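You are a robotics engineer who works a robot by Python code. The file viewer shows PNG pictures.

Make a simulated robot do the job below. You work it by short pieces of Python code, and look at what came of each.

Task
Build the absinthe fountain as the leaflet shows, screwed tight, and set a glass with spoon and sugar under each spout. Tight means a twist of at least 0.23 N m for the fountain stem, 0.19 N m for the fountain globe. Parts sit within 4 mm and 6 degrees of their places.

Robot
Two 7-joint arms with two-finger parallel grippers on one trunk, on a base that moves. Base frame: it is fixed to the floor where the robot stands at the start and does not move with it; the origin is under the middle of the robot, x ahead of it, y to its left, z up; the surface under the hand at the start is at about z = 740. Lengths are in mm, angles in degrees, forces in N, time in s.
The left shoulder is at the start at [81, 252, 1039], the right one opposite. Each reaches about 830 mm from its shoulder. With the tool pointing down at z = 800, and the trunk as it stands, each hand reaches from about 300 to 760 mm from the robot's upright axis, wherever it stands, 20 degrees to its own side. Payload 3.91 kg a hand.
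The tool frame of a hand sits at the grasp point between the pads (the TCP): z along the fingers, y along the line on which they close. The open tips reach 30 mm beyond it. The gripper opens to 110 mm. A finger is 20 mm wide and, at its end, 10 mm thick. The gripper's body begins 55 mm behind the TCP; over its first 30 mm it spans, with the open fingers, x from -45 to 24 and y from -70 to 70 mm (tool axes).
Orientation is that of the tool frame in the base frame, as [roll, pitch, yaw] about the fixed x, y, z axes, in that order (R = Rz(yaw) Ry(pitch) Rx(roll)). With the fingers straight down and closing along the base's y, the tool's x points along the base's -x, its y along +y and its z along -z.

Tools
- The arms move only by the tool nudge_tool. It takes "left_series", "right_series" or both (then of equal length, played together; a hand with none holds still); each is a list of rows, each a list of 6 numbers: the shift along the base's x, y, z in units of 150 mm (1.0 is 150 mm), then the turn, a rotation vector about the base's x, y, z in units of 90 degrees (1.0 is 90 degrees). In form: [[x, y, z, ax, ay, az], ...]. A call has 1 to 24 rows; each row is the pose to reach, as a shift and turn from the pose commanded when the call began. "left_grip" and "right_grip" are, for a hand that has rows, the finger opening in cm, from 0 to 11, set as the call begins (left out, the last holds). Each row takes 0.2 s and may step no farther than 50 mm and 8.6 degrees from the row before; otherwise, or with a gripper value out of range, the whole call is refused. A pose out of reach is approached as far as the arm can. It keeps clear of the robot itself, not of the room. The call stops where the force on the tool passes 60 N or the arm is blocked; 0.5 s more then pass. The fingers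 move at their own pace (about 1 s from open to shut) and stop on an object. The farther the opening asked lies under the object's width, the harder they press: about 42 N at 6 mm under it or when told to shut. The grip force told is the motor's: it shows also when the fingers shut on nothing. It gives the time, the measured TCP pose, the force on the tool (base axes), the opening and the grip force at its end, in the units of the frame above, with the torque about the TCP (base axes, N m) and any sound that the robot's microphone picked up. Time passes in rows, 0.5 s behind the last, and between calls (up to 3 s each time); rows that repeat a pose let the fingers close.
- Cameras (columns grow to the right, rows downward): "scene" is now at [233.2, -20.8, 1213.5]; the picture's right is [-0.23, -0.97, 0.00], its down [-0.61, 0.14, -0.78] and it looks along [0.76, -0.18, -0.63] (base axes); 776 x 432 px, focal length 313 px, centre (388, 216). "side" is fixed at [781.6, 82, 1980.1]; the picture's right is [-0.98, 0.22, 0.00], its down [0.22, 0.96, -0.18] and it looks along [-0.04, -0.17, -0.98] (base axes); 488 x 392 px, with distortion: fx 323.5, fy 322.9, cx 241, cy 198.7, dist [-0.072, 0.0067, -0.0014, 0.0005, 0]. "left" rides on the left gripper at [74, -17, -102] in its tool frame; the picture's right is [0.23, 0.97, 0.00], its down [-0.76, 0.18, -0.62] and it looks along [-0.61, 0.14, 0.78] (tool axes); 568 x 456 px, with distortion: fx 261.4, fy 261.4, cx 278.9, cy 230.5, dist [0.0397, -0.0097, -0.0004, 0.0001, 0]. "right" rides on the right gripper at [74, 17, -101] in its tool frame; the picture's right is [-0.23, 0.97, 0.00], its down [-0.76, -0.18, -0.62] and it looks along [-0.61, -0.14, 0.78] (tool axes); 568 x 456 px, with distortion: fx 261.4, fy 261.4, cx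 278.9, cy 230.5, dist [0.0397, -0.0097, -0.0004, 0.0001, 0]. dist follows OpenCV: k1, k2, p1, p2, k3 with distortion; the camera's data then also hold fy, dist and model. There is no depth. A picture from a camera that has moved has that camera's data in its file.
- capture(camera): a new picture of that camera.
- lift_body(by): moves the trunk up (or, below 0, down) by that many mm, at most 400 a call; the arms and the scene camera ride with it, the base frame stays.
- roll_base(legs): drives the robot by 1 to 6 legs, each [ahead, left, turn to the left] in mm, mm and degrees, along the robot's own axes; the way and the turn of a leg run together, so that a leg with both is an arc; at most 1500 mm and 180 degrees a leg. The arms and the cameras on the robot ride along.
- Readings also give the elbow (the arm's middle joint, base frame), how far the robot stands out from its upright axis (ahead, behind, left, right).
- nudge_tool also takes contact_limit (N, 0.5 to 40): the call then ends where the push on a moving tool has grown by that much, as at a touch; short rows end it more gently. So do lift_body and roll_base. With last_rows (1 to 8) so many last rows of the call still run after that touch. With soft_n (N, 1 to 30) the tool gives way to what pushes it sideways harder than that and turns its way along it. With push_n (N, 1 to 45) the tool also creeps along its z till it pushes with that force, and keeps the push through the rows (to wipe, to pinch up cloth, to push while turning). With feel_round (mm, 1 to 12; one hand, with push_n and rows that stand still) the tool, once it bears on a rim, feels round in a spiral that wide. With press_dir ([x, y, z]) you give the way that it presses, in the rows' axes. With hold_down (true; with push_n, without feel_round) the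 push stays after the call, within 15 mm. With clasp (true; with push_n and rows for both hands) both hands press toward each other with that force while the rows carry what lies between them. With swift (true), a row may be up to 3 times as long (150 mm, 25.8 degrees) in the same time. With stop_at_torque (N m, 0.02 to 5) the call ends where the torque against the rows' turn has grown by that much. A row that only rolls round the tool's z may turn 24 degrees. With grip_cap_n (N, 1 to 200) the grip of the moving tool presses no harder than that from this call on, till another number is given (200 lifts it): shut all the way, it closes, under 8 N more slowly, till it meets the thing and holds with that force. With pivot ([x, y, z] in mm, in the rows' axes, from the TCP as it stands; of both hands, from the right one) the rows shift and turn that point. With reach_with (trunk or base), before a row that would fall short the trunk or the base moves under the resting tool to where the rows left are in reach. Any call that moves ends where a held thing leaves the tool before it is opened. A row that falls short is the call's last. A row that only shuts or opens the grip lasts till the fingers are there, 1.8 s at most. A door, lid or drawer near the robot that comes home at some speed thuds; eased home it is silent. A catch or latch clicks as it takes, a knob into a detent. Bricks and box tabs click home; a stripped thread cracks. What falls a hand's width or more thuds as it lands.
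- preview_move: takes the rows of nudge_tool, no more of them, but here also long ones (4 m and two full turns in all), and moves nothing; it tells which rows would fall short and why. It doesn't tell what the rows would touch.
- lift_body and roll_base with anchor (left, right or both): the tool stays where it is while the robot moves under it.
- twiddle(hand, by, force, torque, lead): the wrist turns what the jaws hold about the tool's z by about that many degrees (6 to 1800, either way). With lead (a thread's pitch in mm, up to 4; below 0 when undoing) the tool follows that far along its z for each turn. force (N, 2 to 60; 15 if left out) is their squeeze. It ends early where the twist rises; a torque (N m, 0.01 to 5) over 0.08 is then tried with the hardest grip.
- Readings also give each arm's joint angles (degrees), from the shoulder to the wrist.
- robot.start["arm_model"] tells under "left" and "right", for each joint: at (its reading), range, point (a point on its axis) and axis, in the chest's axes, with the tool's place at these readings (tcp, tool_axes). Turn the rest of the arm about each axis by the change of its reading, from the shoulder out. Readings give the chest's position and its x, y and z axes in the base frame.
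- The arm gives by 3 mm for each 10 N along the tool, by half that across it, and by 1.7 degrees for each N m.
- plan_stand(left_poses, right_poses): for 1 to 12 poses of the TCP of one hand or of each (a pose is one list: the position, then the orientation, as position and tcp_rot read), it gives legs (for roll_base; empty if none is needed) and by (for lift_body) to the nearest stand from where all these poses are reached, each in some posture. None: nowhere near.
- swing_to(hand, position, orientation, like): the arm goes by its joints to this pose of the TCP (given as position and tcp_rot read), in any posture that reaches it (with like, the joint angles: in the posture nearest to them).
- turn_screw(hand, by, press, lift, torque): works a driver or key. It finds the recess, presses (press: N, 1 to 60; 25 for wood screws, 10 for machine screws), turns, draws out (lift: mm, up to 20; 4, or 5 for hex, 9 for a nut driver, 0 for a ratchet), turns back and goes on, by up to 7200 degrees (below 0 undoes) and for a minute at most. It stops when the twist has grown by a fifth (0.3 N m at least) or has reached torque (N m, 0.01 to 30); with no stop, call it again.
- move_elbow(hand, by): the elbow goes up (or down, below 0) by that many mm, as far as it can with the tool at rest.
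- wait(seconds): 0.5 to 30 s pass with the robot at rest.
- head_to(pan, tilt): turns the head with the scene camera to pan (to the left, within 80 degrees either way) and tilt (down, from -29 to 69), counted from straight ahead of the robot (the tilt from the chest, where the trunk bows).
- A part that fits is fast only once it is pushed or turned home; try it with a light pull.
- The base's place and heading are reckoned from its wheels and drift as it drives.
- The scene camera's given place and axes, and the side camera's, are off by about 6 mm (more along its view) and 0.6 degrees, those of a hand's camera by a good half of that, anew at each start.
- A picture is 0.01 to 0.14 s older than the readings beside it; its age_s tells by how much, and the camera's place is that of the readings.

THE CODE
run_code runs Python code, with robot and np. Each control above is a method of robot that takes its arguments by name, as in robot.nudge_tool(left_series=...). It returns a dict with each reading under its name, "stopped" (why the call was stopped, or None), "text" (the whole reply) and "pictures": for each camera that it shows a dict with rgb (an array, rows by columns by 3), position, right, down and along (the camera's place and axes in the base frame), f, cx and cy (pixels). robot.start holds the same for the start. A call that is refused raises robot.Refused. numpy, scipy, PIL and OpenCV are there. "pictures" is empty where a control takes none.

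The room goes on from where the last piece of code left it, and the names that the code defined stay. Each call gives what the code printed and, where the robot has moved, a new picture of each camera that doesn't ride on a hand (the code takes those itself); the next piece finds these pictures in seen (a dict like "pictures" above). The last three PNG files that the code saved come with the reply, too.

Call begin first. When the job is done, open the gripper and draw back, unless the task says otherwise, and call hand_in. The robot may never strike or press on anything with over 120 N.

Request:
begin()

```text
The code runs in /workdir/runs/start0.
t: 0.0
left_position: [548.1, 213.7, 986.5]
left_tcp_rot: [-180.0, 0.0, 180.0]
left_wrist_force: [-0.8, -1.0, -0.5]
left_ft_torque: [0.02, 0.05, 0.01]
left_grip_width: 110.0
left_finger_force: 0.0
left_joint angles: [122.4, 36.0, -64.1, 91.8, 89.8, -115.2, 55.5]
left_elbow: [367.3, 424.7, 1048.6]
right_position: [353.8, -506.6, 974.8]
right_tcp_rot: [-180.0, 0.0, 180.0]
right_wrist_force: [0.1, -0.2, 0.1]
right_ft_torque: [0.01, 0.02, 0.04]
right_grip_width: 110.2
right_finger_force: 0.0
right_joint angles: [64.1, 109.8, -21.1, 115.2, 110.0, -92.3, 16.9]
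right_elbow: [53.6, -567.4, 1140.2]
trunk travel left (down, up): [-300.0, 214.0]
robot x, y, heading: [-5.0, -1.8, 0.0]
stands out: [600.0, 316.0, 505.0, 640.0]
chest position: [63.3, -0.6, 1049.2]
chest axes: [[0.8328, 0.0, -0.5536], [0.0, 1.0, 0.0], [0.5536, 0.0, 0.8328]]
head pan, tilt: [-13.4, 38.7]
at 0 s; pictures: scene, side
```

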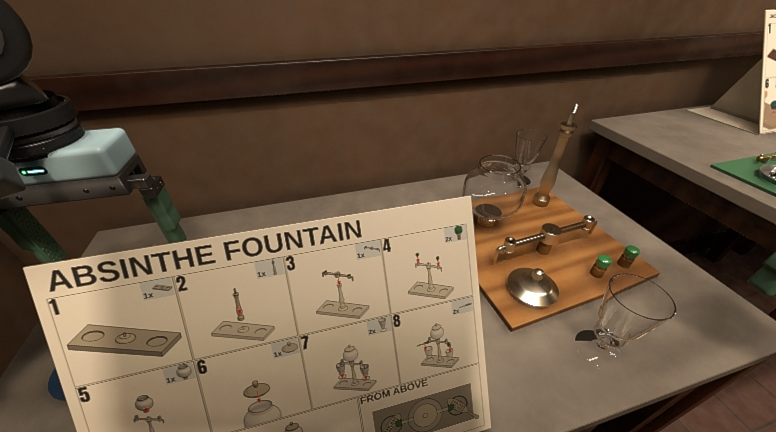

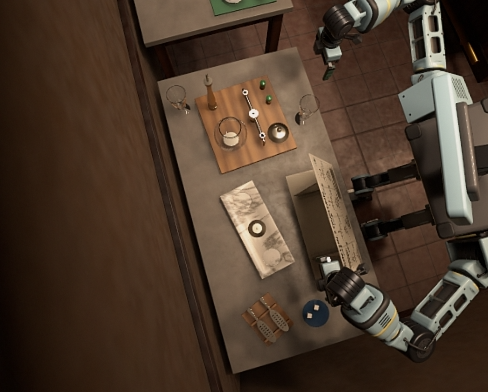

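```python
from PIL import Image
import cv2, json
def save(p, name, s=2, crop=None):
    im = p['rgb'] if isinstance(p, dict) else p
    if crop is not None:
        im = im[crop[1]:crop[3], crop[0]:crop[2]]
    im = cv2.resize(np.ascontiguousarray(im), None, fx=s, fy=s, interpolation=cv2.INTER_CUBIC)
    Image.fromarray(im).save(name)
print(robot.start.keys())
for k,v in robot.start['pictures'].items():
    print(k, {a:b for a,b in v.items() if a!='rgb'})
print(robot.start['arm_model'])
save(robot.start['pictures']['side'],'side.png',4,(140,30,400,392))
l=robot.capture('left'); r=robot.capture('right')
print(l.keys())
save(l['pictures']['left'],'l.png',2); save(r['pictures']['right'],'r.png',2)
```

```text
dict_keys(['stopped', 'text', 't', 'left_position', 'left_tcp_rot', 'left_wrist_force', 'left_ft_torque', 'left_grip_width', 'left_finger_force', 'left_joint angles', 'left_elbow', 'right_position', 'right_tcp_rot', 'right_wrist_force', 'right_ft_torque', 'right_grip_width', 'right_finger_force', 'right_joint angles', 'right_elbow', 'trunk travel left (down, up)', 'robot x, y, heading', 'stands out', 'chest position', 'chest axes', 'head pan, tilt', 'pictures', 'arm_model'])
scene {'position': array([ 233.2,  -20.8, 1213.5]), 'right': array([-0.2309, -0.973 ,  0.    ]), 'down': array([-0.6082,  0.1443, -0.7805]), 'along': array([ 0.7594, -0.1802, -0.6251]), 'f': 313.3, 'cx': 388.0, 'cy': 216.0, 'age_s': 0.112}
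right {'position': array([ 279.4, -490.7, 1074.9]), 'right': array([ 2.256e-01,  9.742e-01, -3.000e-04]), 'down': array([ 0.7617, -0.1761,  0.6236]), 'along': array([ 0.6075, -0.1409, -0.7817]), 'f': 261.4, 'cx': 278.9, 'cy': 230.5, 'fy': 261.4, 'dist': array([ 0.0397, -0.0097, -0.0004,  0.0001,  0.    ]), 'model': 'radial', 'age_s': 0.133}
left {'position': array([ 474.5,  197.2, 1087.6]), 'right': array([-2.268e-01,  9.739e-01,  8.000e-04]), 'down': array([0.7625, 0.177 , 0.6222]), 'along': array([ 0.6059,  0.1418, -0.7828]), 'f': 261.4, 'cx': 278.9, 'cy': 230.5, 'fy': 261.4, 'dist': array([ 0.0397, -0.0097, -0.0004,  0.0001,  0.    ]), 'model': 'radial', 'age_s': 0.108}
side {'position': array([ 781.6,   82. , 1980.1]), 'right': array([-0.9757,  0.2193,  0.    ]), 'down': array([ 0.2158,  0.9604, -0.1761]), 'along': array([-0.0386, -0.1719, -0.9844]), 'f': 323.5, 'cx': 241.0, 'cy': 198.7, 'fy': 322.9, 'dist': array([-0.072 ,  0.0067, -0.0014,  0.0005,  0.    ]), 'model': 'radial', 'age_s': 0.102}
{'left': {'at': [122.41, 36.0, -64.15, 91.8, 89.78, -115.17, 55.54], 'range': [[-66.0, 170.0], [-23.0, 147.0], [-147.0, 147.0], [2.0, 144.0], [-164.0, 164.0], [-115.0, 115.0], [-172.0, 172.0]], 'point': [[20.0, 182.0, 0.0], [20.0, 252.0, 0.0], [88.2, 310.7, 43.3], [253.7, 425.8, 163.8], [293.2, 369.3, 240.1], [333.2, 213.5, 373.3], [363.6, 213.5, 327.5]], 'axis': [[0.0, -1.0, 0.0], [-0.5359, 0.0, 0.8443], [-0.683, -0.5878, -0.4336], [0.6987, -0.3528, -0.6224], [-0.1913, 0.7462, -0.6376], [-0.6867, -0.5659, -0.4562], [-0.5534, 0.0, 0.8329]], 'slides': [False, False, False, False, False, False, False], 'tcp': [438.3, 213.5, 215.1], 'tool_axes': [[-0.8329, -0.0002, -0.5534], [-0.0001, 1.0, -0.0001], [0.5534, 0.0, -0.8329]]}, 'right': {'at': [64.13, 109.81, -21.14, 115.16, 109.98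, -92.29, 16.87], 'range': [[-66.0, 170.0], [-23.0, 147.0], [-147.0, 147.0], [2.0, 144.0], [-164.0, 164.0], [-115.0, 115.0], [-172.0, 172.0]], 'point': [[20.0, -182.0, 0.0], [20.0, -252.0, 0.0], [-10.4, -345.9, 14.8], [-60.1, -568.8, 69.9], [16.8, -567.4, 138.1], [178.5, -507.0, 255.7], [209.0, -507.0, 209.9]], 'axis': [[0.0, -1.0, 0.0], [-0.4363, 0.0, -0.8998], [-0.305, -0.9408, 0.1479], [-0.6323, 0.3161, 0.7073], [0.7743, 0.2894, 0.5628], [0.2412, -0.9571, 0.1604], [0.5537, 0.0, -0.8327]], 'slides': [False, False, False, False, False, False, False], 'tcp': [283.7, -507.0, 97.5], 'tool_axes': [[-0.8327, 0.0005, -0.5537], [0.0004, 1.0, 0.0002], [0.5537, 0.0, -0.8327]]}}
Traceback (most recent call last):
  File "code1", line 15, in <module>
    l=robot.capture('left'); r=robot.capture('right')
TypeError: Robot.__getattr__.<locals>.call() takes 0 positional arguments but 1 was given
at 0 s; pictures: side.png
```

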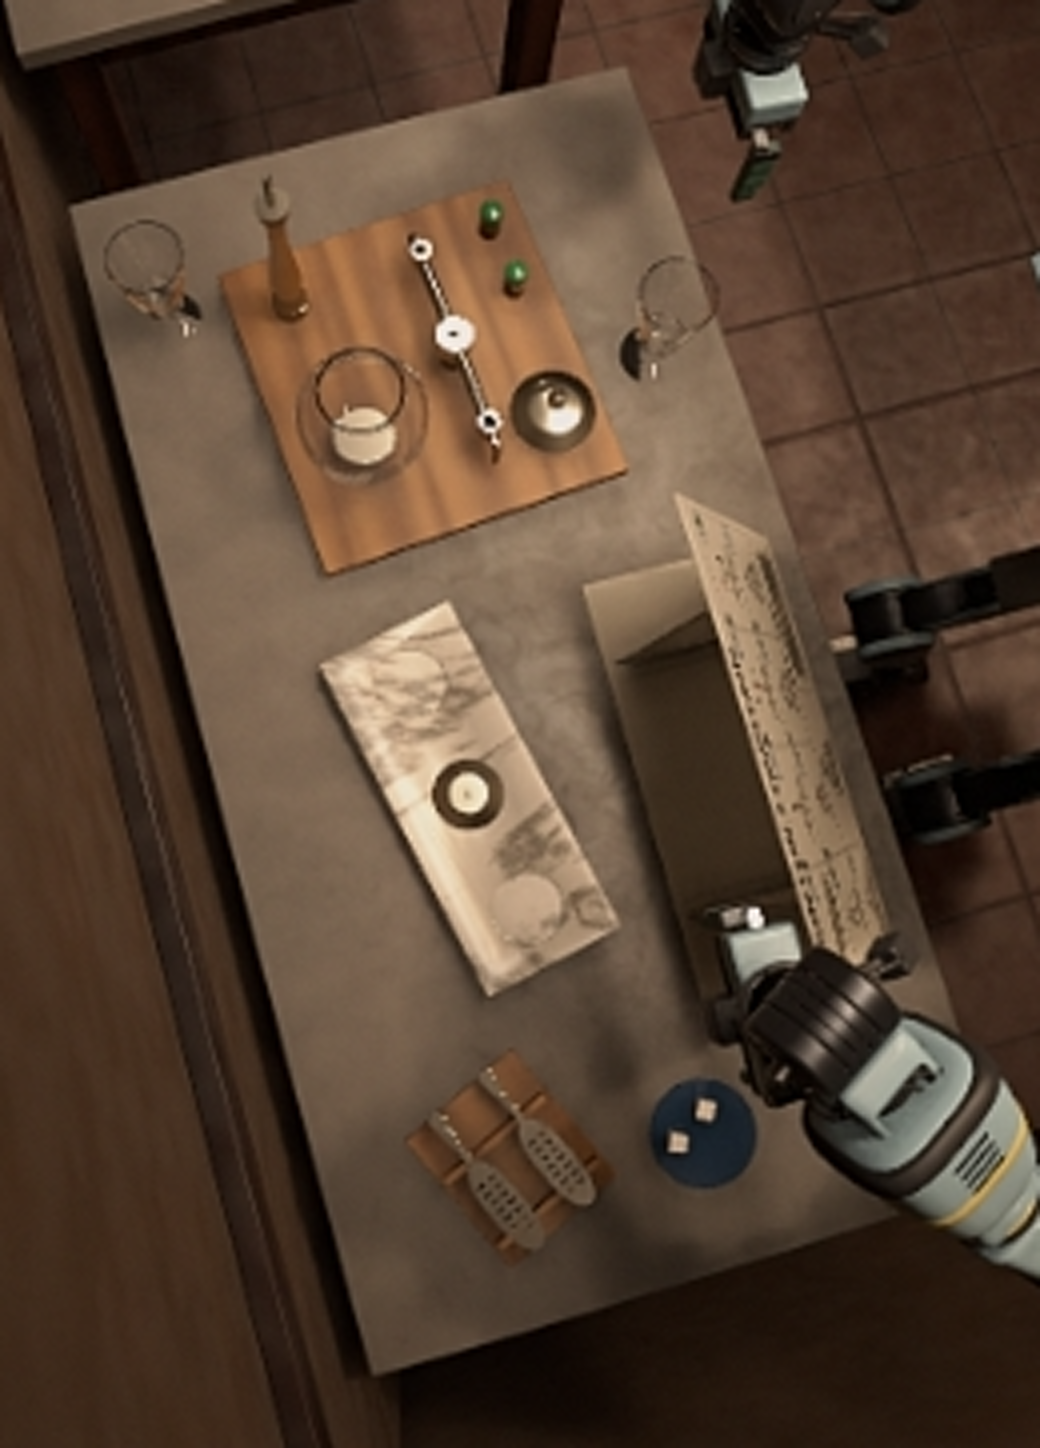

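```python
save(robot.start['pictures']['left'],'l.png',2); save(robot.start['pictures']['right'],'r.png',2)
r=robot.head_to(pan=3,tilt=52)
print(r['text'])
p=r['pictures']['scene'] if 'scene' in r['pictures'] else robot.capture(camera='scene')['pictures']['scene']
save(p,'s.png',2)
```

```text
t: 1.2
left_position: [548.1, 213.7, 986.5]
left_tcp_rot: [-180.0, 0.0, 180.0]
left_wrist_force: [-0.5, -1.0, -0.6]
left_ft_torque: [0.02, -0.03, 0.01]
left_grip_width: 110.0
left_finger_force: 0.1
left_joint angles: [122.4, 36.0, -64.2, 91.8, 89.8, -115.2, 55.5]
left_elbow: [367.3, 424.7, 1048.6]
right_position: [353.7, -506.6, 974.8]
right_tcp_rot: [-180.0, 0.0, 180.0]
right_wrist_force: [-0.3, 0.3, 0.5]
right_ft_torque: [-0.04, 0.02, 0.02]
right_grip_width: 110.2
right_finger_force: 0.0
right_joint angles: [64.1, 109.8, -21.1, 115.2, 110.0, -92.3, 16.9]
right_elbow: [53.6, -567.4, 1140.2]
trunk travel left (down, up): [-300.0, 214.0]
robot x, y, heading: [-5.0, -1.8, 0.0]
stands out: [600.0, 316.0, 505.0, 640.0]
chest position: [63.3, -0.6, 1049.2]
chest axes: [[0.8328, 0.0, -0.5536], [0.0, 1.0, 0.0], [0.5536, 0.0, 0.8328]]
head pan, tilt: [3.0, 51.9]
at 1 s; pictures: scene, side, l.png, r.png, s.png
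```

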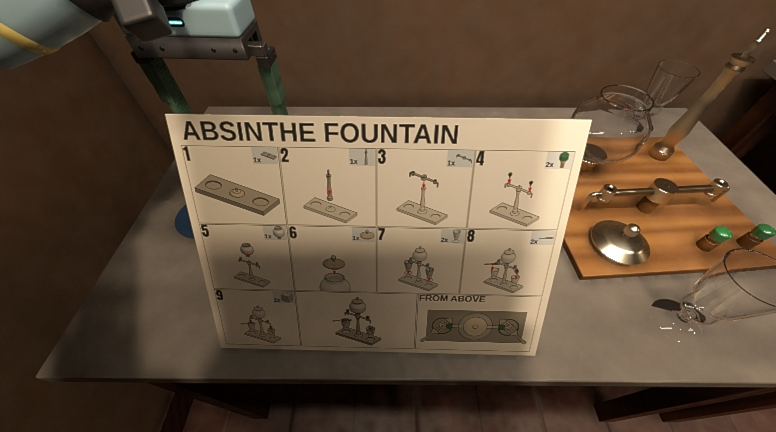

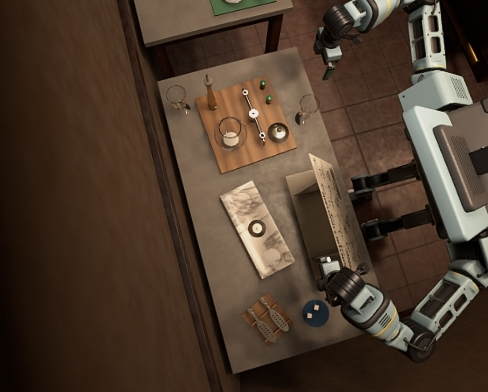

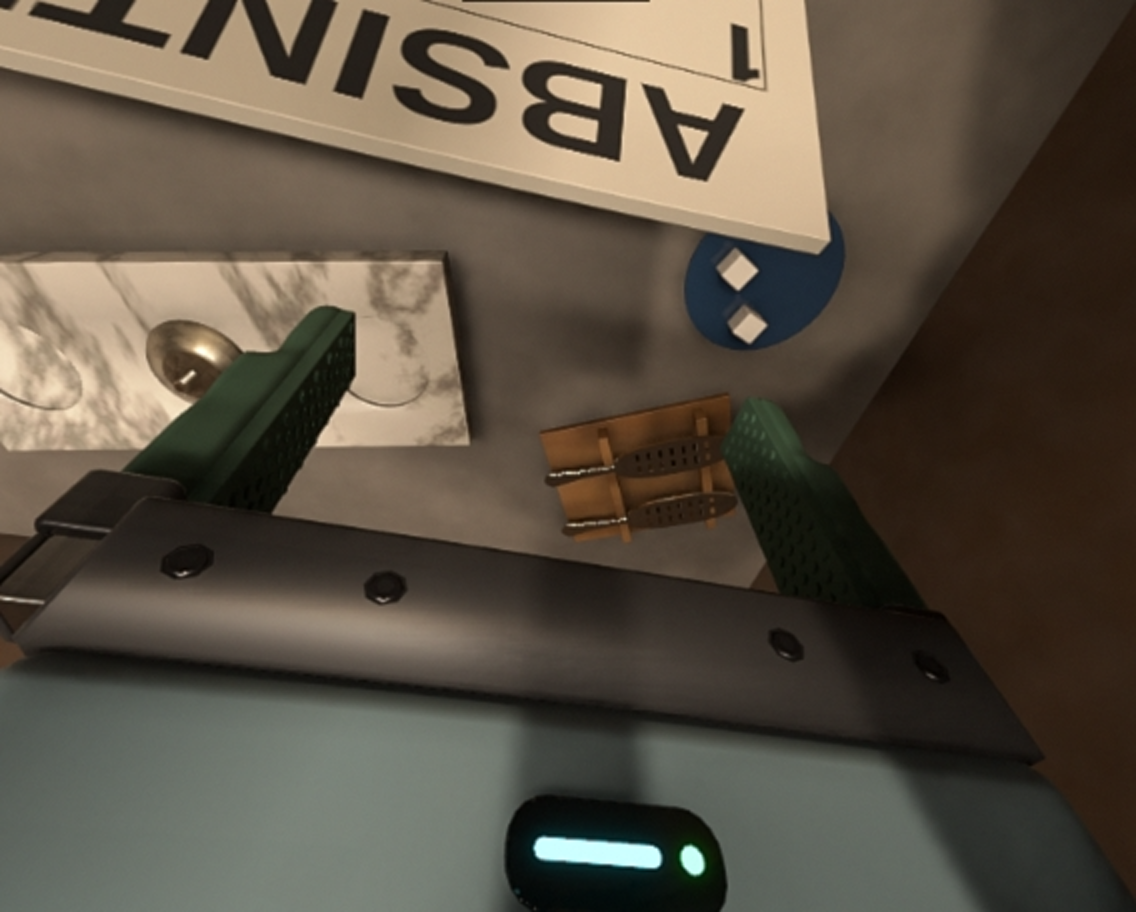

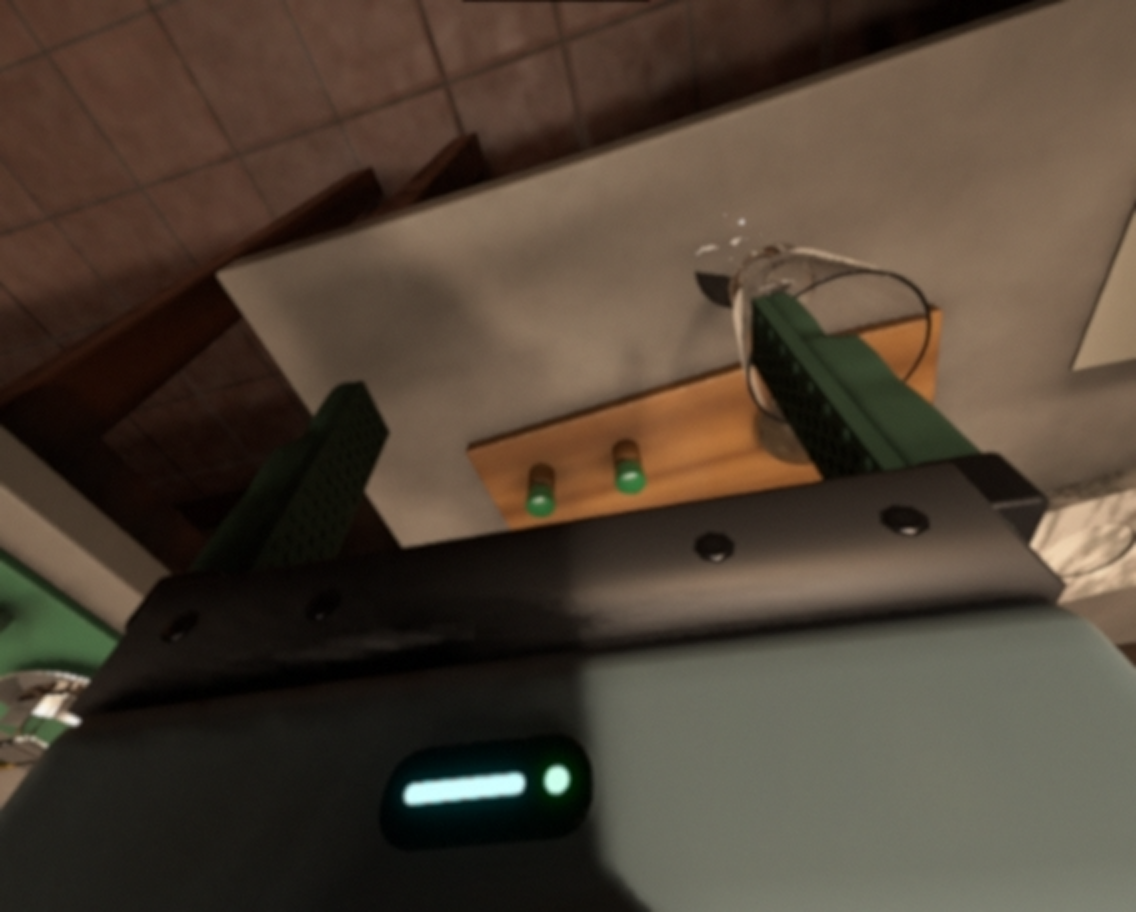

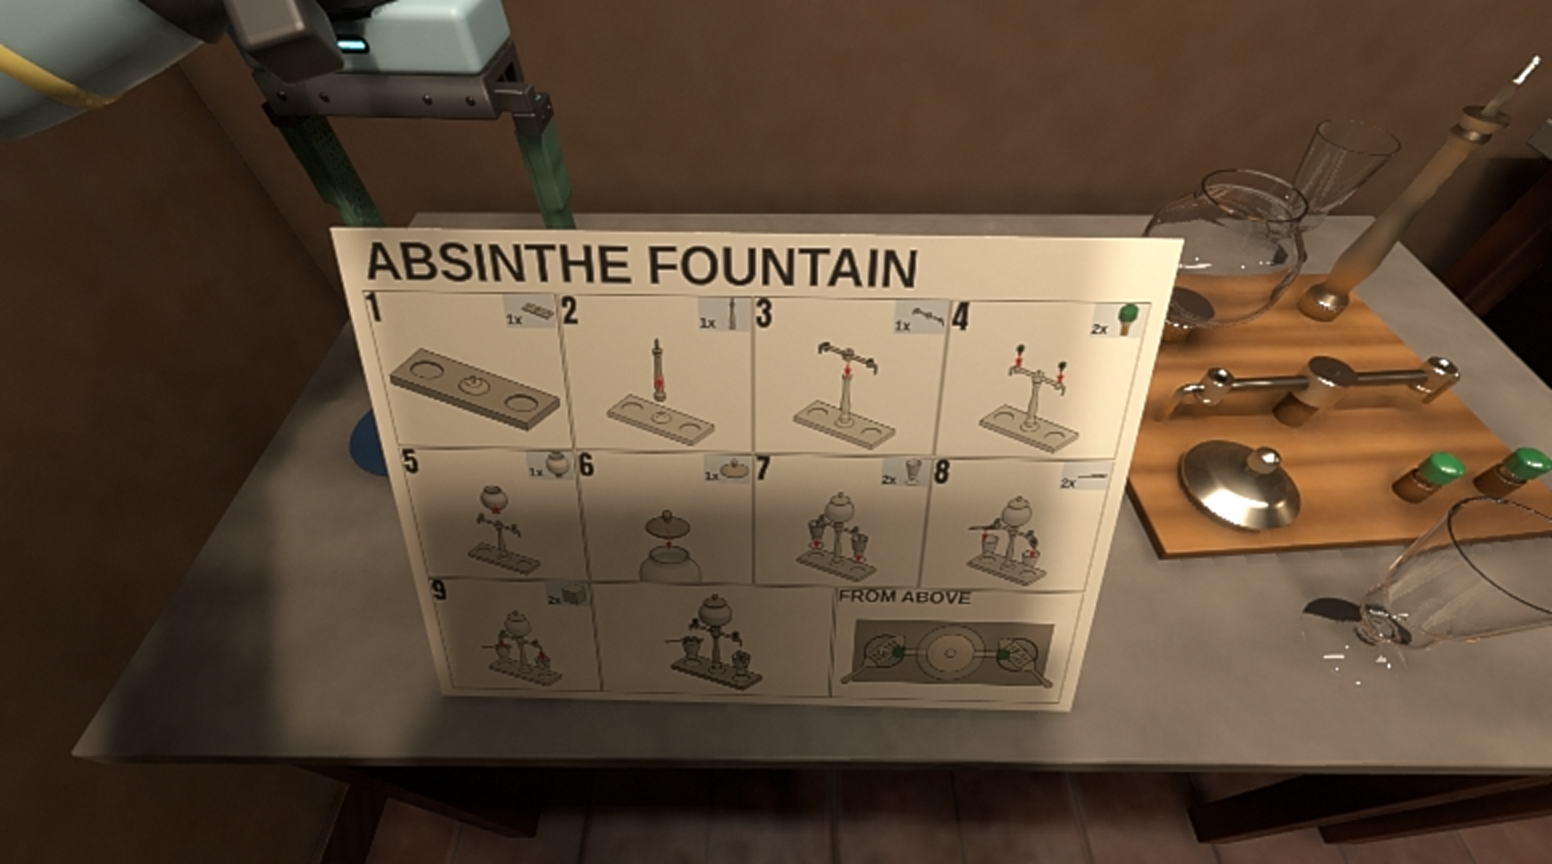

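```python
from scipy.spatial.transform import Rotation as Rot
np.set_printoptions(precision=2, suppress=True, linewidth=160)
def Kd(p):
    K=np.array([[p['f'],0,p['cx']],[0,p.get('fy',p['f']),p['cy']],[0,0,1.]])
    d=np.array(p.get('dist',np.zeros(5)),float)
    return K,d
def camR(p): return np.array([p['right'],p['down'],p['along']],float)
def ray(p,u,v):
    K,d=Kd(p)
    x=cv2.undistortPointsIter(np.array([[[u,v]]],float),K,d,None,None,(3,50,1e-9))[0,0]
    w=camR(p).T@np.array([x[0],x[1],1.])
    return np.array(p['position'],float), w/np.linalg.norm(w)
def onz(p,u,v,z):
    o,w=ray(p,u,v); return o+w*(z-o[2])/w[2]
def proj(p,P):
    P=np.atleast_2d(np.array(P,float)); K,d=Kd(p)
    c=(P-p['position'])@camR(p).T
    uv,_=cv2.projectPoints(c,np.zeros(3),np.zeros(3),K,d)
    return uv[:,0] if len(P)>1 else uv[0,0]
def tri(obs):
    A=np.zeros((3,3));b=np.zeros(3)
    rs=[ray(*o) for o in obs]
    for o,w in rs:
        M=np.eye(3)-np.outer(w,w);A+=M;b+=M@o
    X=np.linalg.solve(A,b)
    return X,[round(float(np.linalg.norm(np.cross(X-o,w))),1) for o,w in rs]
S0=robot.start['pictures']['scene']; D0=robot.start['pictures']['side']; L0=robot.start['pictures']['left']; R0=robot.start['pictures']['right']
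S1=p
def sd(u,v): return (140+(u+.5)/4-.5,30+(v+.5)/4-.5)
for n,(u,v) in dict(t1=(73,207),t2=(625,68),t3=(372,1373),b1=(320,665),b2=(447,602),b3=(621,928),b4=(490,995),bc=(467,793),w1=(220,273),w2=(507,182),w3=(628,471),w4=(328,573),stem=(292,305),globe=(363,437),arm=(454,345),lid=(553,410),k1=(490,228),k2=(515,285),g1=(175,315),g2=(650,352),sp=(510,1155),su=(703,1132),lf1=(585,587)).items():
    print(n,onz(D0,*sd(u,v),745))
print('leaflet top R',tri([(D0,*sd(677,493)),(S1,1184/2,239/2),(S0,470,196)]))
print('leaflet top L',tri([(S1,331/2,228/2),(S0,24,266),(L0,830/2,238/2)]))
print('leaflet bot R',tri([(D0,*sd(767,540)),(S1,1071/2,711/2)]))
print('leaflet bot L',onz(S1,442/2,694/2,745), onz(S1,1071/2,711/2,745))
print('stem top',tri([(D0,*sd(269,177)),(S1,1536/2,58/2),(S0,577,103)]))
print('board corner',tri([(D0,*sd(628,471)),(S1,1160/2,554/2),(S0,512,329),(R0,940/2,310/2)]))
print('table corner',tri([(D0,*sd(625,68)),(R0,217/2,272/2)]))
rect=lambda p,c,w,h: cv2.warpPerspective(p['rgb'],cv2.getPerspectiveTransform(np.float32(c),np.float32([[0,0],[w,0],[w,h],[0,h]])),(w,h),flags=cv2.INTER_CUBIC)
Image.fromarray(rect(S1,[[165,114],[592,119],[535.5,355.5],[221,347]],1600,1200)).save('leaf.png')
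```

```text
t1 [ 964.58 -700.42  745.  ]
t2 [ 356.15 -732.68  745.  ]
t3 [903.37 484.95 745.  ]
b1 [ 811.77 -162.79  745.  ]
b2 [ 677.26 -197.04  745.  ]
b3 [588.13 146.26 745.  ]
b4 [722.65 179.1  745.  ]
bc [700.74 -10.1  745.  ]
w1 [ 827.54 -590.28  745.  ]
w2 [ 513.14 -626.34  745.  ]
w3 [ 469.96 -288.87  745.  ]
w4 [ 784.92 -251.35  745.  ]
stem [ 761.96 -538.3   745.  ]
globe [ 721.22 -381.79  745.  ]
arm [ 609.5  -458.46  745.  ]
lid [ 527.82 -368.04  745.  ]
k1 [ 543.06 -578.27  745.  ]
k2 [ 532.94 -509.68  745.  ]
g1 [ 881.7  -554.51  745.  ]
g2 [ 415.57 -407.78  745.  ]
sp [737.76 324.52 745.  ]
su [559.1  344.95 745.  ]
lf1 [ 541.42 -182.12  745.  ]
leaflet top R (array([ 502.39, -184.09, 1005.5 ]), [0.5, 1.8, 2.2])
leaflet top L (array([ 486.26,  241.42, 1009.57]), [0.2, 1.9, 1.9])
leaflet bot R (array([ 349.06, -191.8 ,  736.21]), [0.6, 0.6])
leaflet bot L [335.1 239.2 745. ] [ 346.52 -188.65  745.  ]
stem top (array([ 759.9, -532.9,  997.6]), [2.9, 1.4, 1.5])
board corner (array([ 467.83, -285.94,  746.59]), [3.5, 0.4, 3.2, 2.7])
table corner (array([ 348.14, -745.11,  718.67]), [4.1, 4.1])
at 1 s; pictures: leaf.png
```

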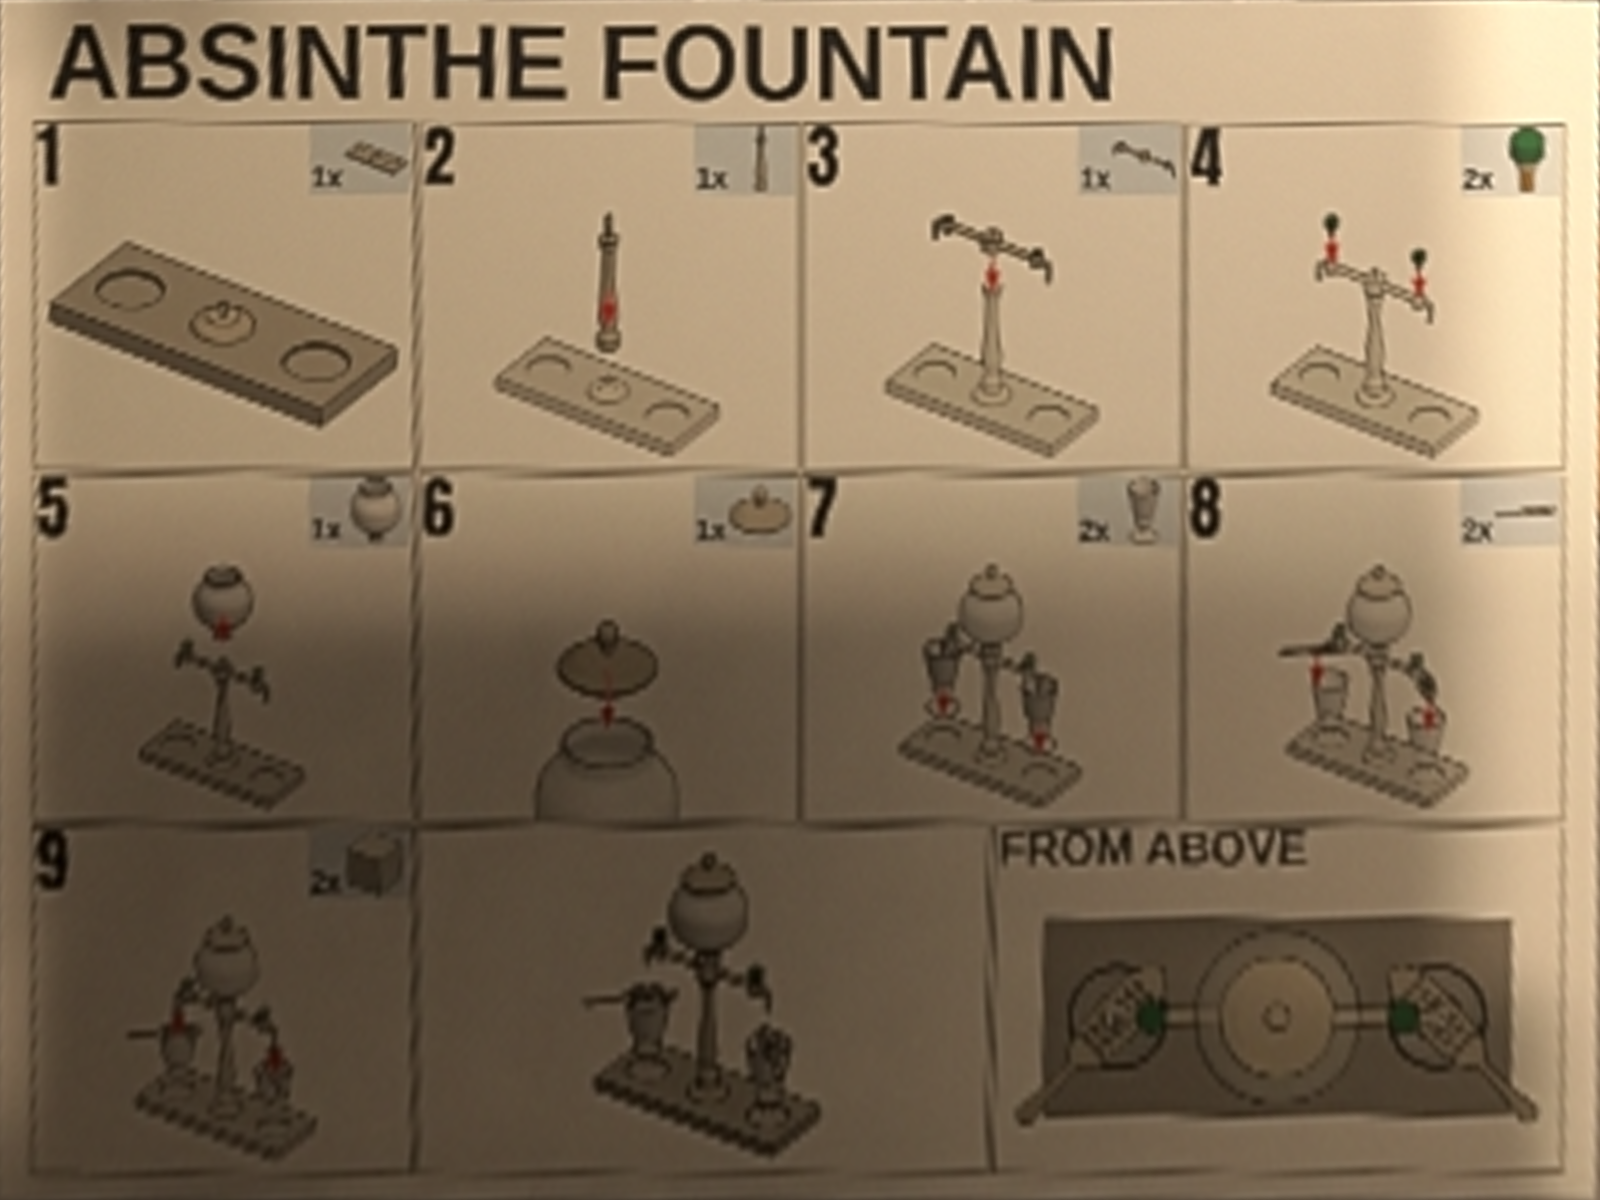

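```python
ST=dict(r)
def upd(r):
    global ST
    ST={k:v for k,v in r.items() if k!='pictures'}
    return r
def rpy2R(a): return Rot.from_euler('xyz',a,degrees=True).as_matrix()
def R2rpy(R): return Rot.from_matrix(R).as_euler('xyz',degrees=True)
def pose(h): return np.array(ST[h+'_position'],float), rpy2R(ST[h+'_tcp_rot'])
def Rz(a): return Rot.from_euler('z',a,degrees=True).as_matrix()
def Rax(ax,a):
    ax=np.array(ax,float); return Rot.from_rotvec(ax/np.linalg.norm(ax)*np.radians(a)).as_matrix()
RD=rpy2R([180,0,180])
def Rdown(yaw): return Rz(yaw)@RD
def Rzx(z,x):
    z=np.array(z,float);z/=np.linalg.norm(z);x=np.array(x,float);x=x-z*(x@z);x/=np.linalg.norm(x)
    return np.column_stack([x,np.cross(z,x),z])
def brief(r,h=None):
    for k in ([h] if h else ['left','right']):
        print(k,'p',np.array(r[k+'_position']),'rot',np.array(r[k+'_tcp_rot']),'F',np.array(r[k+'_wrist_force']),'T',np.array(r[k+'_ft_torque']),'w',r[k+'_grip_width'],'gf',r[k+'_finger_force'],'q',np.array(r[k+'_joint angles']).round(0),'el',np.array(r[k+'_elbow']).round(0))
    if r.get('stopped'): print('STOPPED',r['stopped'])
    known=('t:','left_','right_','trunk travel','robot x','stands out','chest ','head pan')
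    ex=[l for l in r['text'].split('\n') if l.strip() and not l.startswith(known)]
    if ex: print('  >>',ex)
def mkrows(h,wps,step=30,astep=6):
    p0,R0_=pose(h); rows=[]; pc,Rc=p0,R0_
    for (p1,R1) in wps:
        p1=pc if p1 is None else np.array(p1,float); R1=Rc if R1 is None else R1
        rv=Rot.from_matrix(R1@Rc.T).as_rotvec()
        n=int(max(1,np.ceil(np.linalg.norm(p1-pc)/step),np.ceil(np.degrees(np.linalg.norm(rv))/astep)))
        for i in range(1,n+1):
            s=i/n; P=pc+(p1-pc)*s; R=Rot.from_rotvec(rv*s).as_matrix()@Rc
            rows.append((P,R))
        pc,Rc=p1,R1
    return rows
def torel(rows,p0,R0_):
    return [list(map(float,(P-p0)/150))+list(map(float,np.degrees(Rot.from_matrix(R@R0_.T).as_rotvec())/90)) for P,R in rows]
def go(h,p=None,R=None,wps=None,grip=None,step=30,astep=6,quiet=False,**kw):
    rows=mkrows(h,wps if wps is not None else [(p,R)],step,astep)
    p0,R0_=pose(h)
    while rows:
        ch,rows=rows[:24],rows[24:]
        a={h+'_series':torel(ch,p0,R0_)}
        if grip is not None: a[h+'_grip']=grip/10
        r=upd(robot.nudge_tool(**a,**kw))
        if r['stopped']: break
        p0,R0_=ch[-1]
        if np.linalg.norm(pose(h)[0]-p0)>8: print('SHORT',pose(h)[0]-p0); break
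    if not quiet or r['stopped']: brief(r,h)
    return r
def rel(h,d,rv=(0,0,0),n=None,step=30,hold=0,grip=None,quiet=False,**kw):
    d=np.array(d,float);rv=np.array(rv,float)
    n=n or int(max(1,np.ceil(np.linalg.norm(d)/step),np.ceil(np.linalg.norm(rv)/6)))
    rows=[list(map(float,d*i/n/150))+list(map(float,rv*i/n/90)) for i in range(1,n+1)]
    rows+=[rows[-1]]*hold
    a={h+'_series':rows}
    if grip is not None: a[h+'_grip']=grip/10
    r=upd(robot.nudge_tool(**a,**kw))
    if not quiet or r['stopped']: brief(r,h)
    return r
def prev(h,wps,step=200,astep=45):
    rows=mkrows(h,wps,step,astep); p0,R0_=pose(h)
    r=robot.preview_move(**{h+'_series':torel(rows,p0,R0_)}); print(r['text']); return r
PICS={}
def cap(c,name=None):
    r=robot.capture(camera=c); p=dict(r['pictures'][c])
    if c in('left','right'): p['tp'],p['tR']=pose(c)
    p['cam']=c; p['base']=np.array(ST['robot x, y, heading'])
    if name: PICS[name]=p
    return p
# FK
AM=robot.start['arm_model']
def fk(h,q,cp=None,cR=None):
    m=AM[h]; R=np.eye(3); t=np.zeros(3); pts=[];axs=[]
    for i in range(7):
        P=np.array(m['point'][i]); a=np.array(m['axis'][i])
        pts.append(R@P+t); axs.append(R@a)
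        Ri=Rax(a,q[i]-m['at'][i]); t=R@(P-Ri@P)+t; R=R@Ri
    tcp=R@np.array(m['tcp'])+t; TR=R@np.array(m['tool_axes']).T
    cp=np.array(ST['chest position']) if cp is None else cp
    cR=np.array(ST['chest axes']).T if cR is None else cR
    return cR@tcp+cp, cR@TR, np.array(pts)@cR.T+cp, np.array(axs)@cR.T
for h in('left','right'):
    a=fk(h,ST[h+'_joint angles']); print(a[0],R2rpy(a[1])); print(a[2])
print(onz(D0,352,185,30),onz(D0,362,230,30))
r=rel('left',[20,0,110])
print(r['pictures'].keys())
p=cap('left','La'); save(p,'l.png',2)
```

```text
[547.25 212.98 985.34] [179.95  -0.08 179.96]
[[  79.96  181.4  1038.13]
 [  79.96  251.4  1038.13]
 [ 160.72  310.1  1036.42]
 [ 365.27  425.19 1045.09]
 [ 440.43  368.66 1086.67]
 [ 547.54  212.8  1175.28]
 [ 547.44  212.85 1120.3 ]]
[ 353.5  -507.28  973.3 ] [179.99  -0.01 180.  ]
[[  79.96 -182.6  1038.13]
 [  79.96 -252.6  1038.13]
 [  62.86 -346.51 1067.28]
 [  52.02 -569.41 1140.67]
 [ 153.82 -567.91 1154.89]
 [ 353.53 -507.32 1163.29]
 [ 353.56 -507.31 1108.26]]
[  12.5  -191.41   30.  ] [29.68 92.34 30.  ]
left p [ 569.   213.  1095.7] rot [-180.    -0.1  180. ] F [0.1 0.1 0.6] T [0.03 0.01 0.  ] w 110.0 gf 0.0 q [ 144.   30.  -78.   74.  102. -116.   48.] el [ 360.  395. 1146.]
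  >> ["left joints allow a turn about the tool's z of: [220.0, -130.0]"]
dict_keys([])
at 2 s; pictures: scene, side, l.png
```

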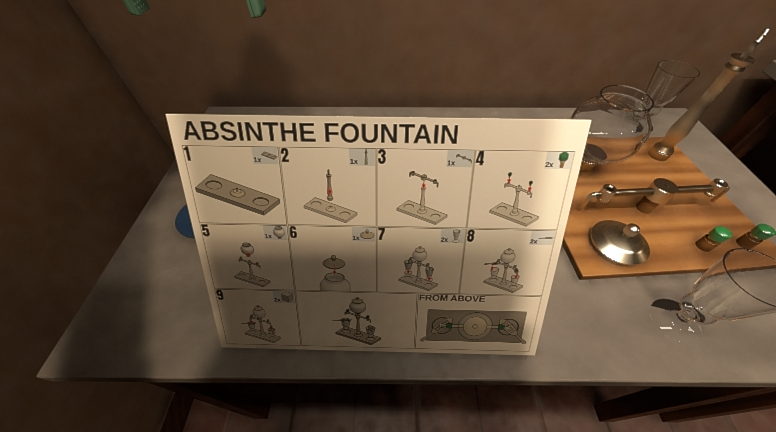

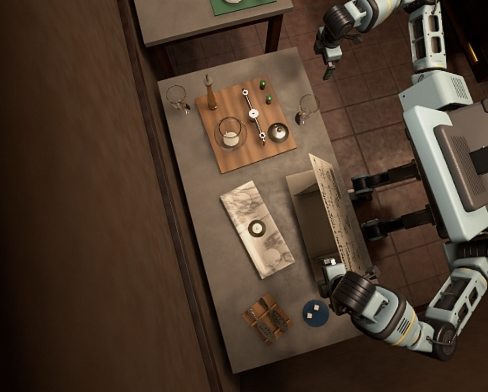

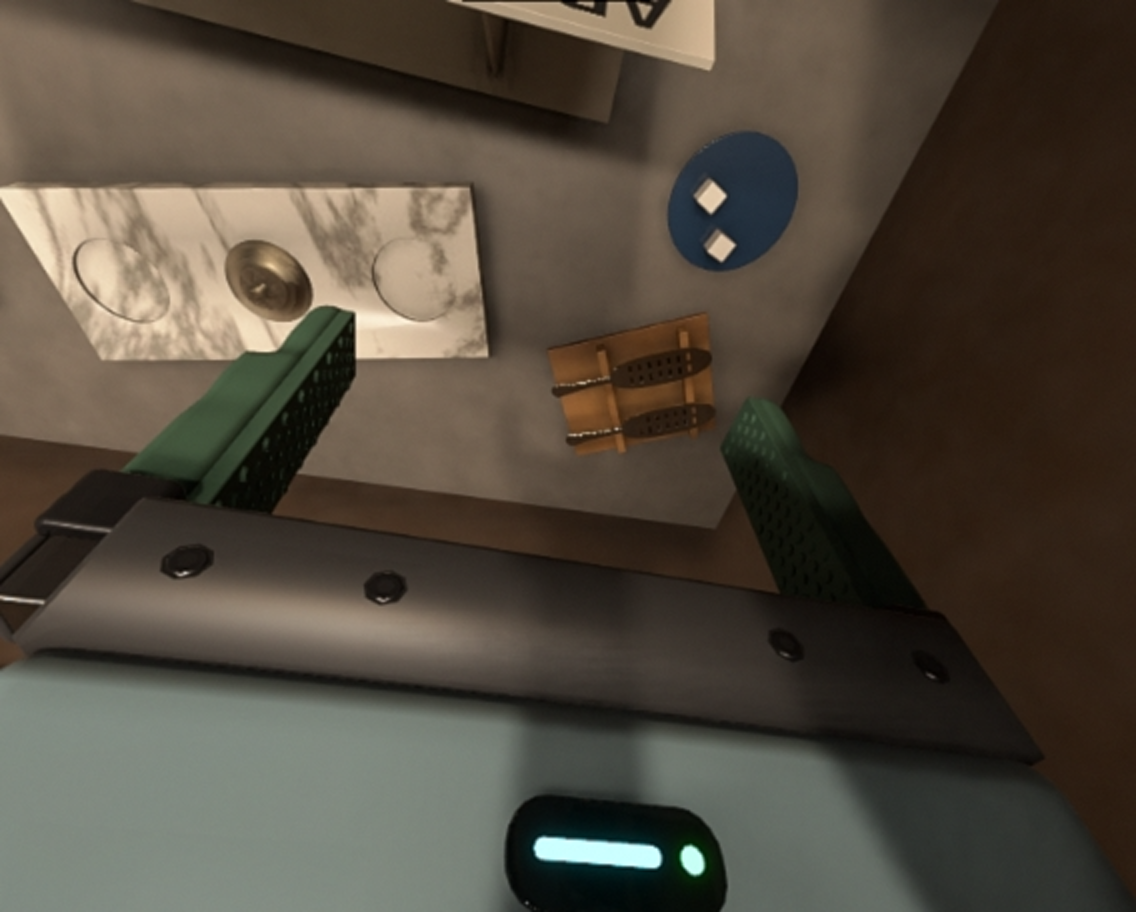

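```python
upd(robot.head_to(pan=65,tilt=35)); a=cap('scene','Sleft')
upd(robot.head_to(pan=-65,tilt=40)); b=cap('scene','Sright')
upd(robot.head_to(pan=-35,tilt=42)); c=cap('scene','Sparts')
save(a,'a.png',1.5); save(b,'b.png',1.5); save(c,'c.png',2)
```

```text
at 8 s; pictures: scene, side, a.png, b.png, c.png
```

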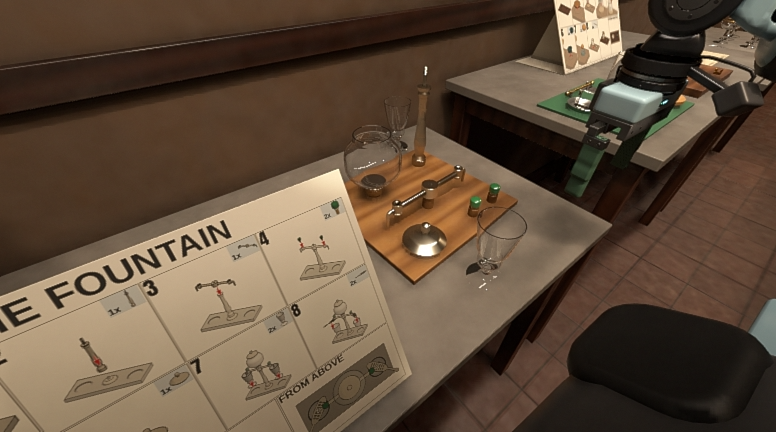

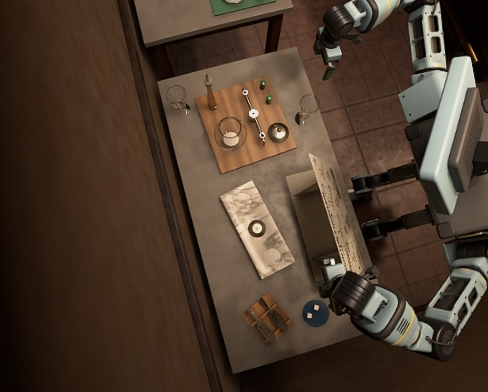

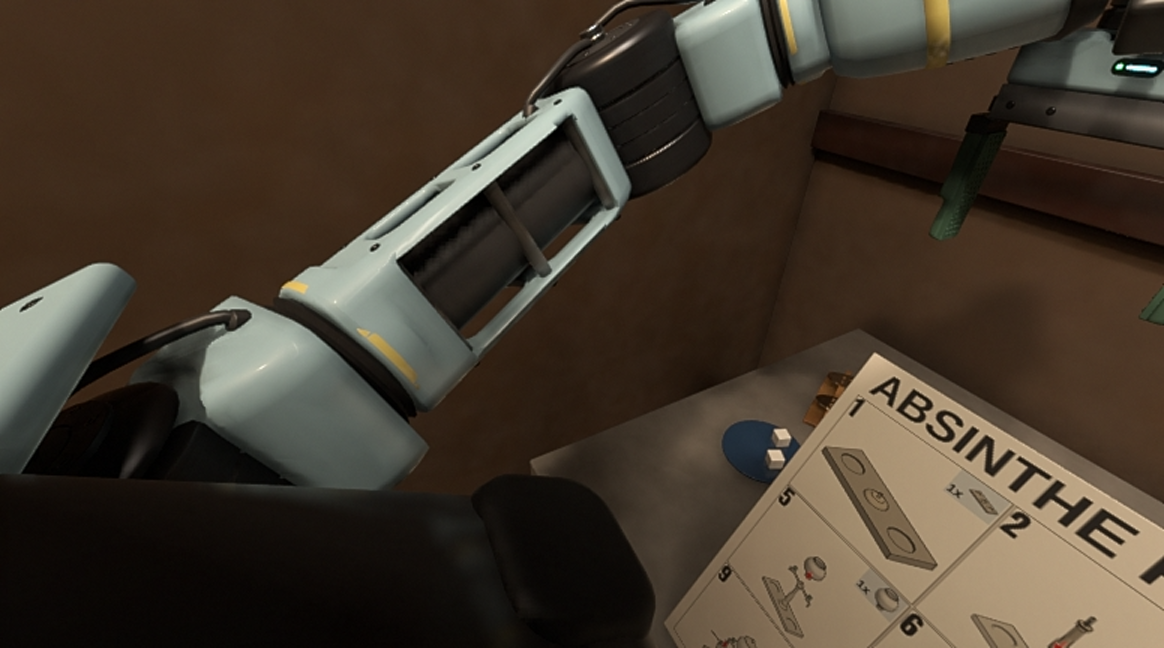

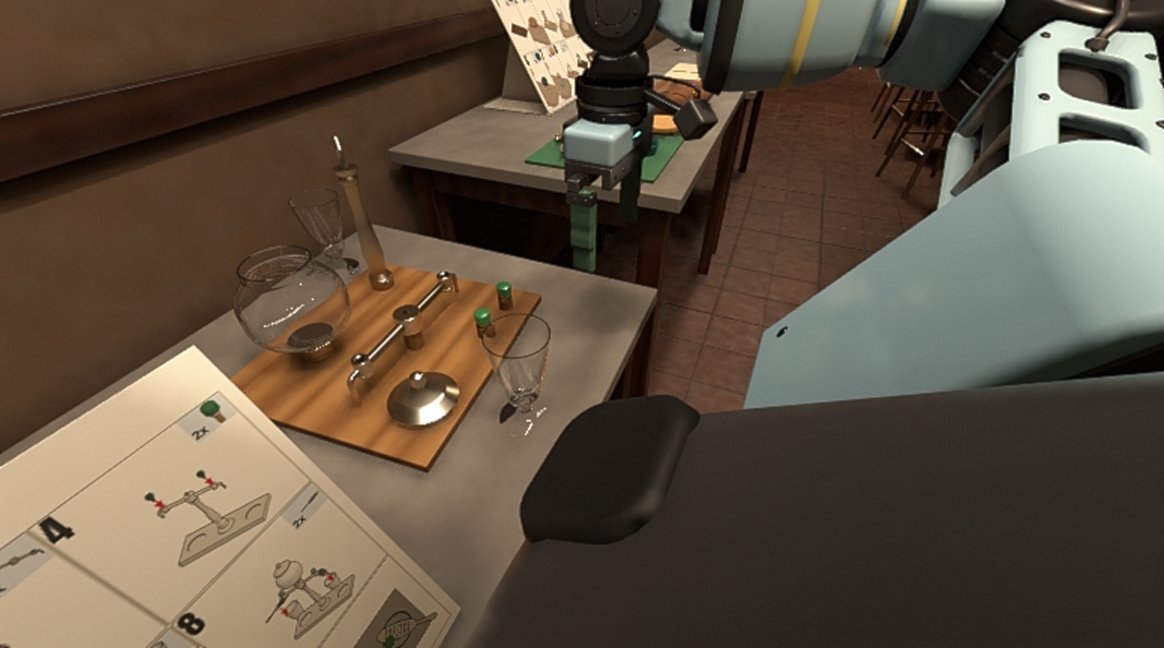

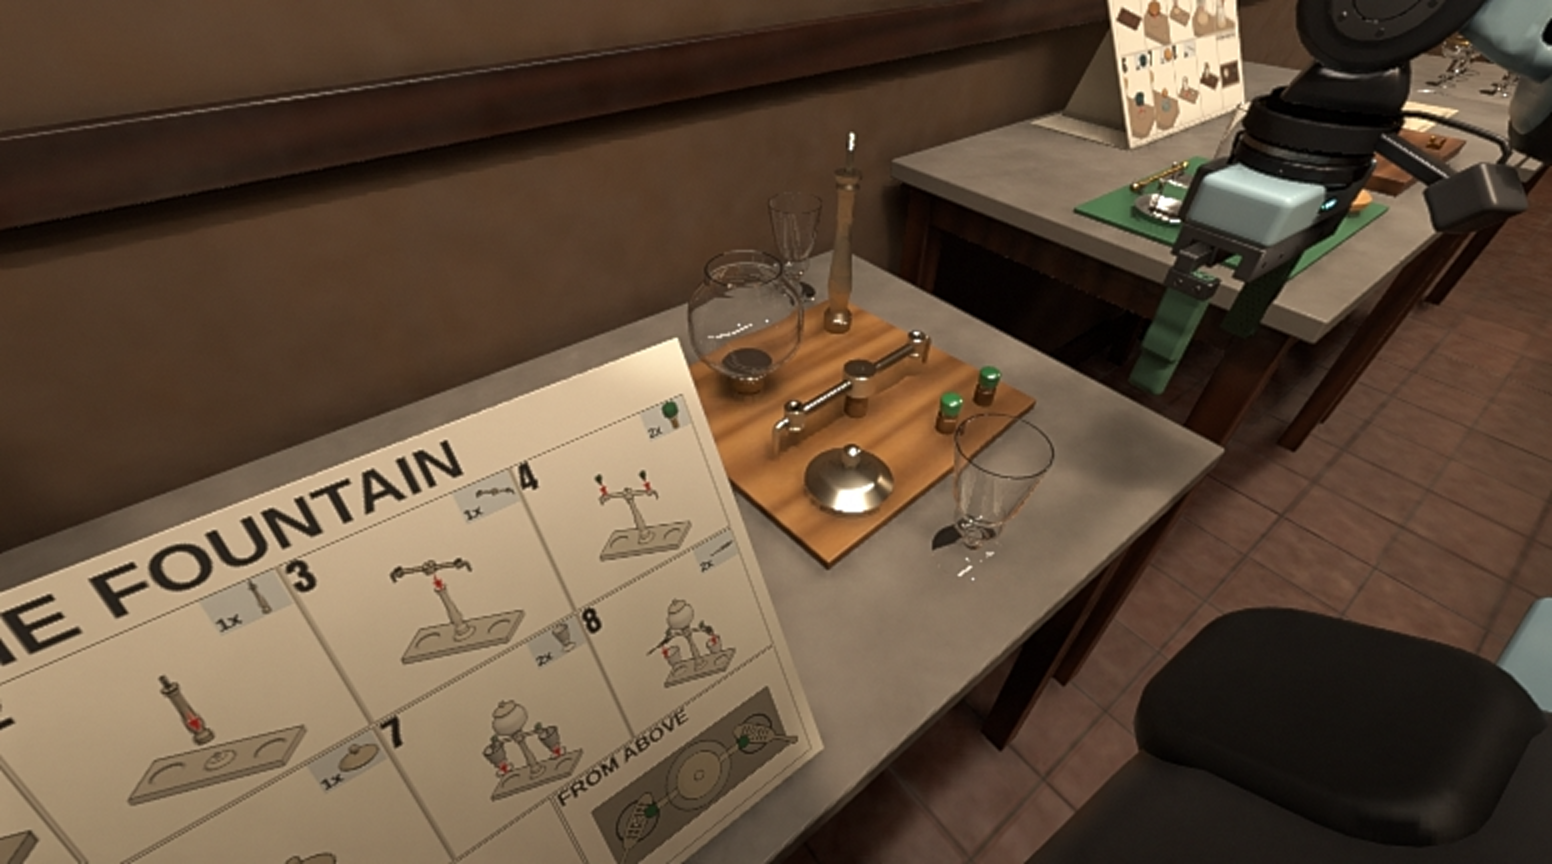

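```python
Sl=PICS['Sleft']
for uv in [(818,112),(812,150),(760,365)]:
    o,w=ray(Sl,uv[0]/1.5,uv[1]/1.5); print([o+w*(x-o[0])/w[0] for x in (950,1000,1050)])
print(tri([(Sl,818/1.5,112/1.5),(D0,224,392)]))
print(tri([(D0,124,5),(PICS['Sparts'],0,70)]))
upd(robot.head_to(pan=-10,tilt=55))
r=upd(robot.lift_body(by=-120,anchor='both')); print(r['text'])
p=cap('scene'); print(p['position']); save(p,'s.png',2)
```

```text
[array([ 950.  ,  729.15, 1048.  ]), array([1000.  ,  771.26, 1036.8 ]), array([1050.  ,  813.37, 1025.59])]
[array([950.  , 720.02, 984.19]), array([1000.  ,  761.54,  968.82]), array([1050.  ,  803.05,  953.45])]
[array([950.  , 701.39, 480.  ]), array([1000.  ,  741.69,  431.7 ]), array([1050.  ,  781.99,  383.4 ])]
(array([ 846.39,  511.13, 1063.9 ]), [102.3, 102.3])
(array([ 779.67, -133.13, 1331.76]), [313.2, 313.2])
t: 11.1
left_position: [568.9, 212.9, 1095.9]
left_tcp_rot: [-180.0, 0.0, 180.0]
left_wrist_force: [1.1, -0.6, 0.0]
left_ft_torque: [-0.01, -0.02, 0.0]
left_grip_width: 110.0
left_finger_force: 0.0
left_joint angles: [167.1, 25.8, -96.4, 62.3, 117.2, -115.2, 40.7]
left_elbow: [345.2, 370.0, 1142.0]
left hand out of reach, approached as far as the arm can: row 1
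right_position: [353.5, -506.4, 974.9]
right_tcp_rot: [-180.0, 0.0, 180.0]
right_wrist_force: [0.6, -0.1, 0.0]
right_ft_torque: [0.02, 0.01, 0.02]
right_grip_width: 110.2
right_finger_force: 0.0
right_joint angles: [66.7, 115.6, -8.7, 109.5, 119.0, -101.6, 14.1]
right_elbow: [58.7, -552.3, 1088.5]
trunk travel left (down, up): [-210.0, 304.0]
robot x, y, heading: [-5.0, -1.8, 0.0]
stands out: [621.0, 324.0, 441.0, 627.0]
chest position: [83.8, 0.0, 962.1]
chest axes: [[0.7837, 0.0, -0.6212], [0.0, 1.0, 0.0], [0.6212, 0.0, 0.7837]]
head pan, tilt: [-10.1, 55.1]
[ 246.7  -13.2 1095.9]
at 11 s; pictures: scene, side, s.png
```

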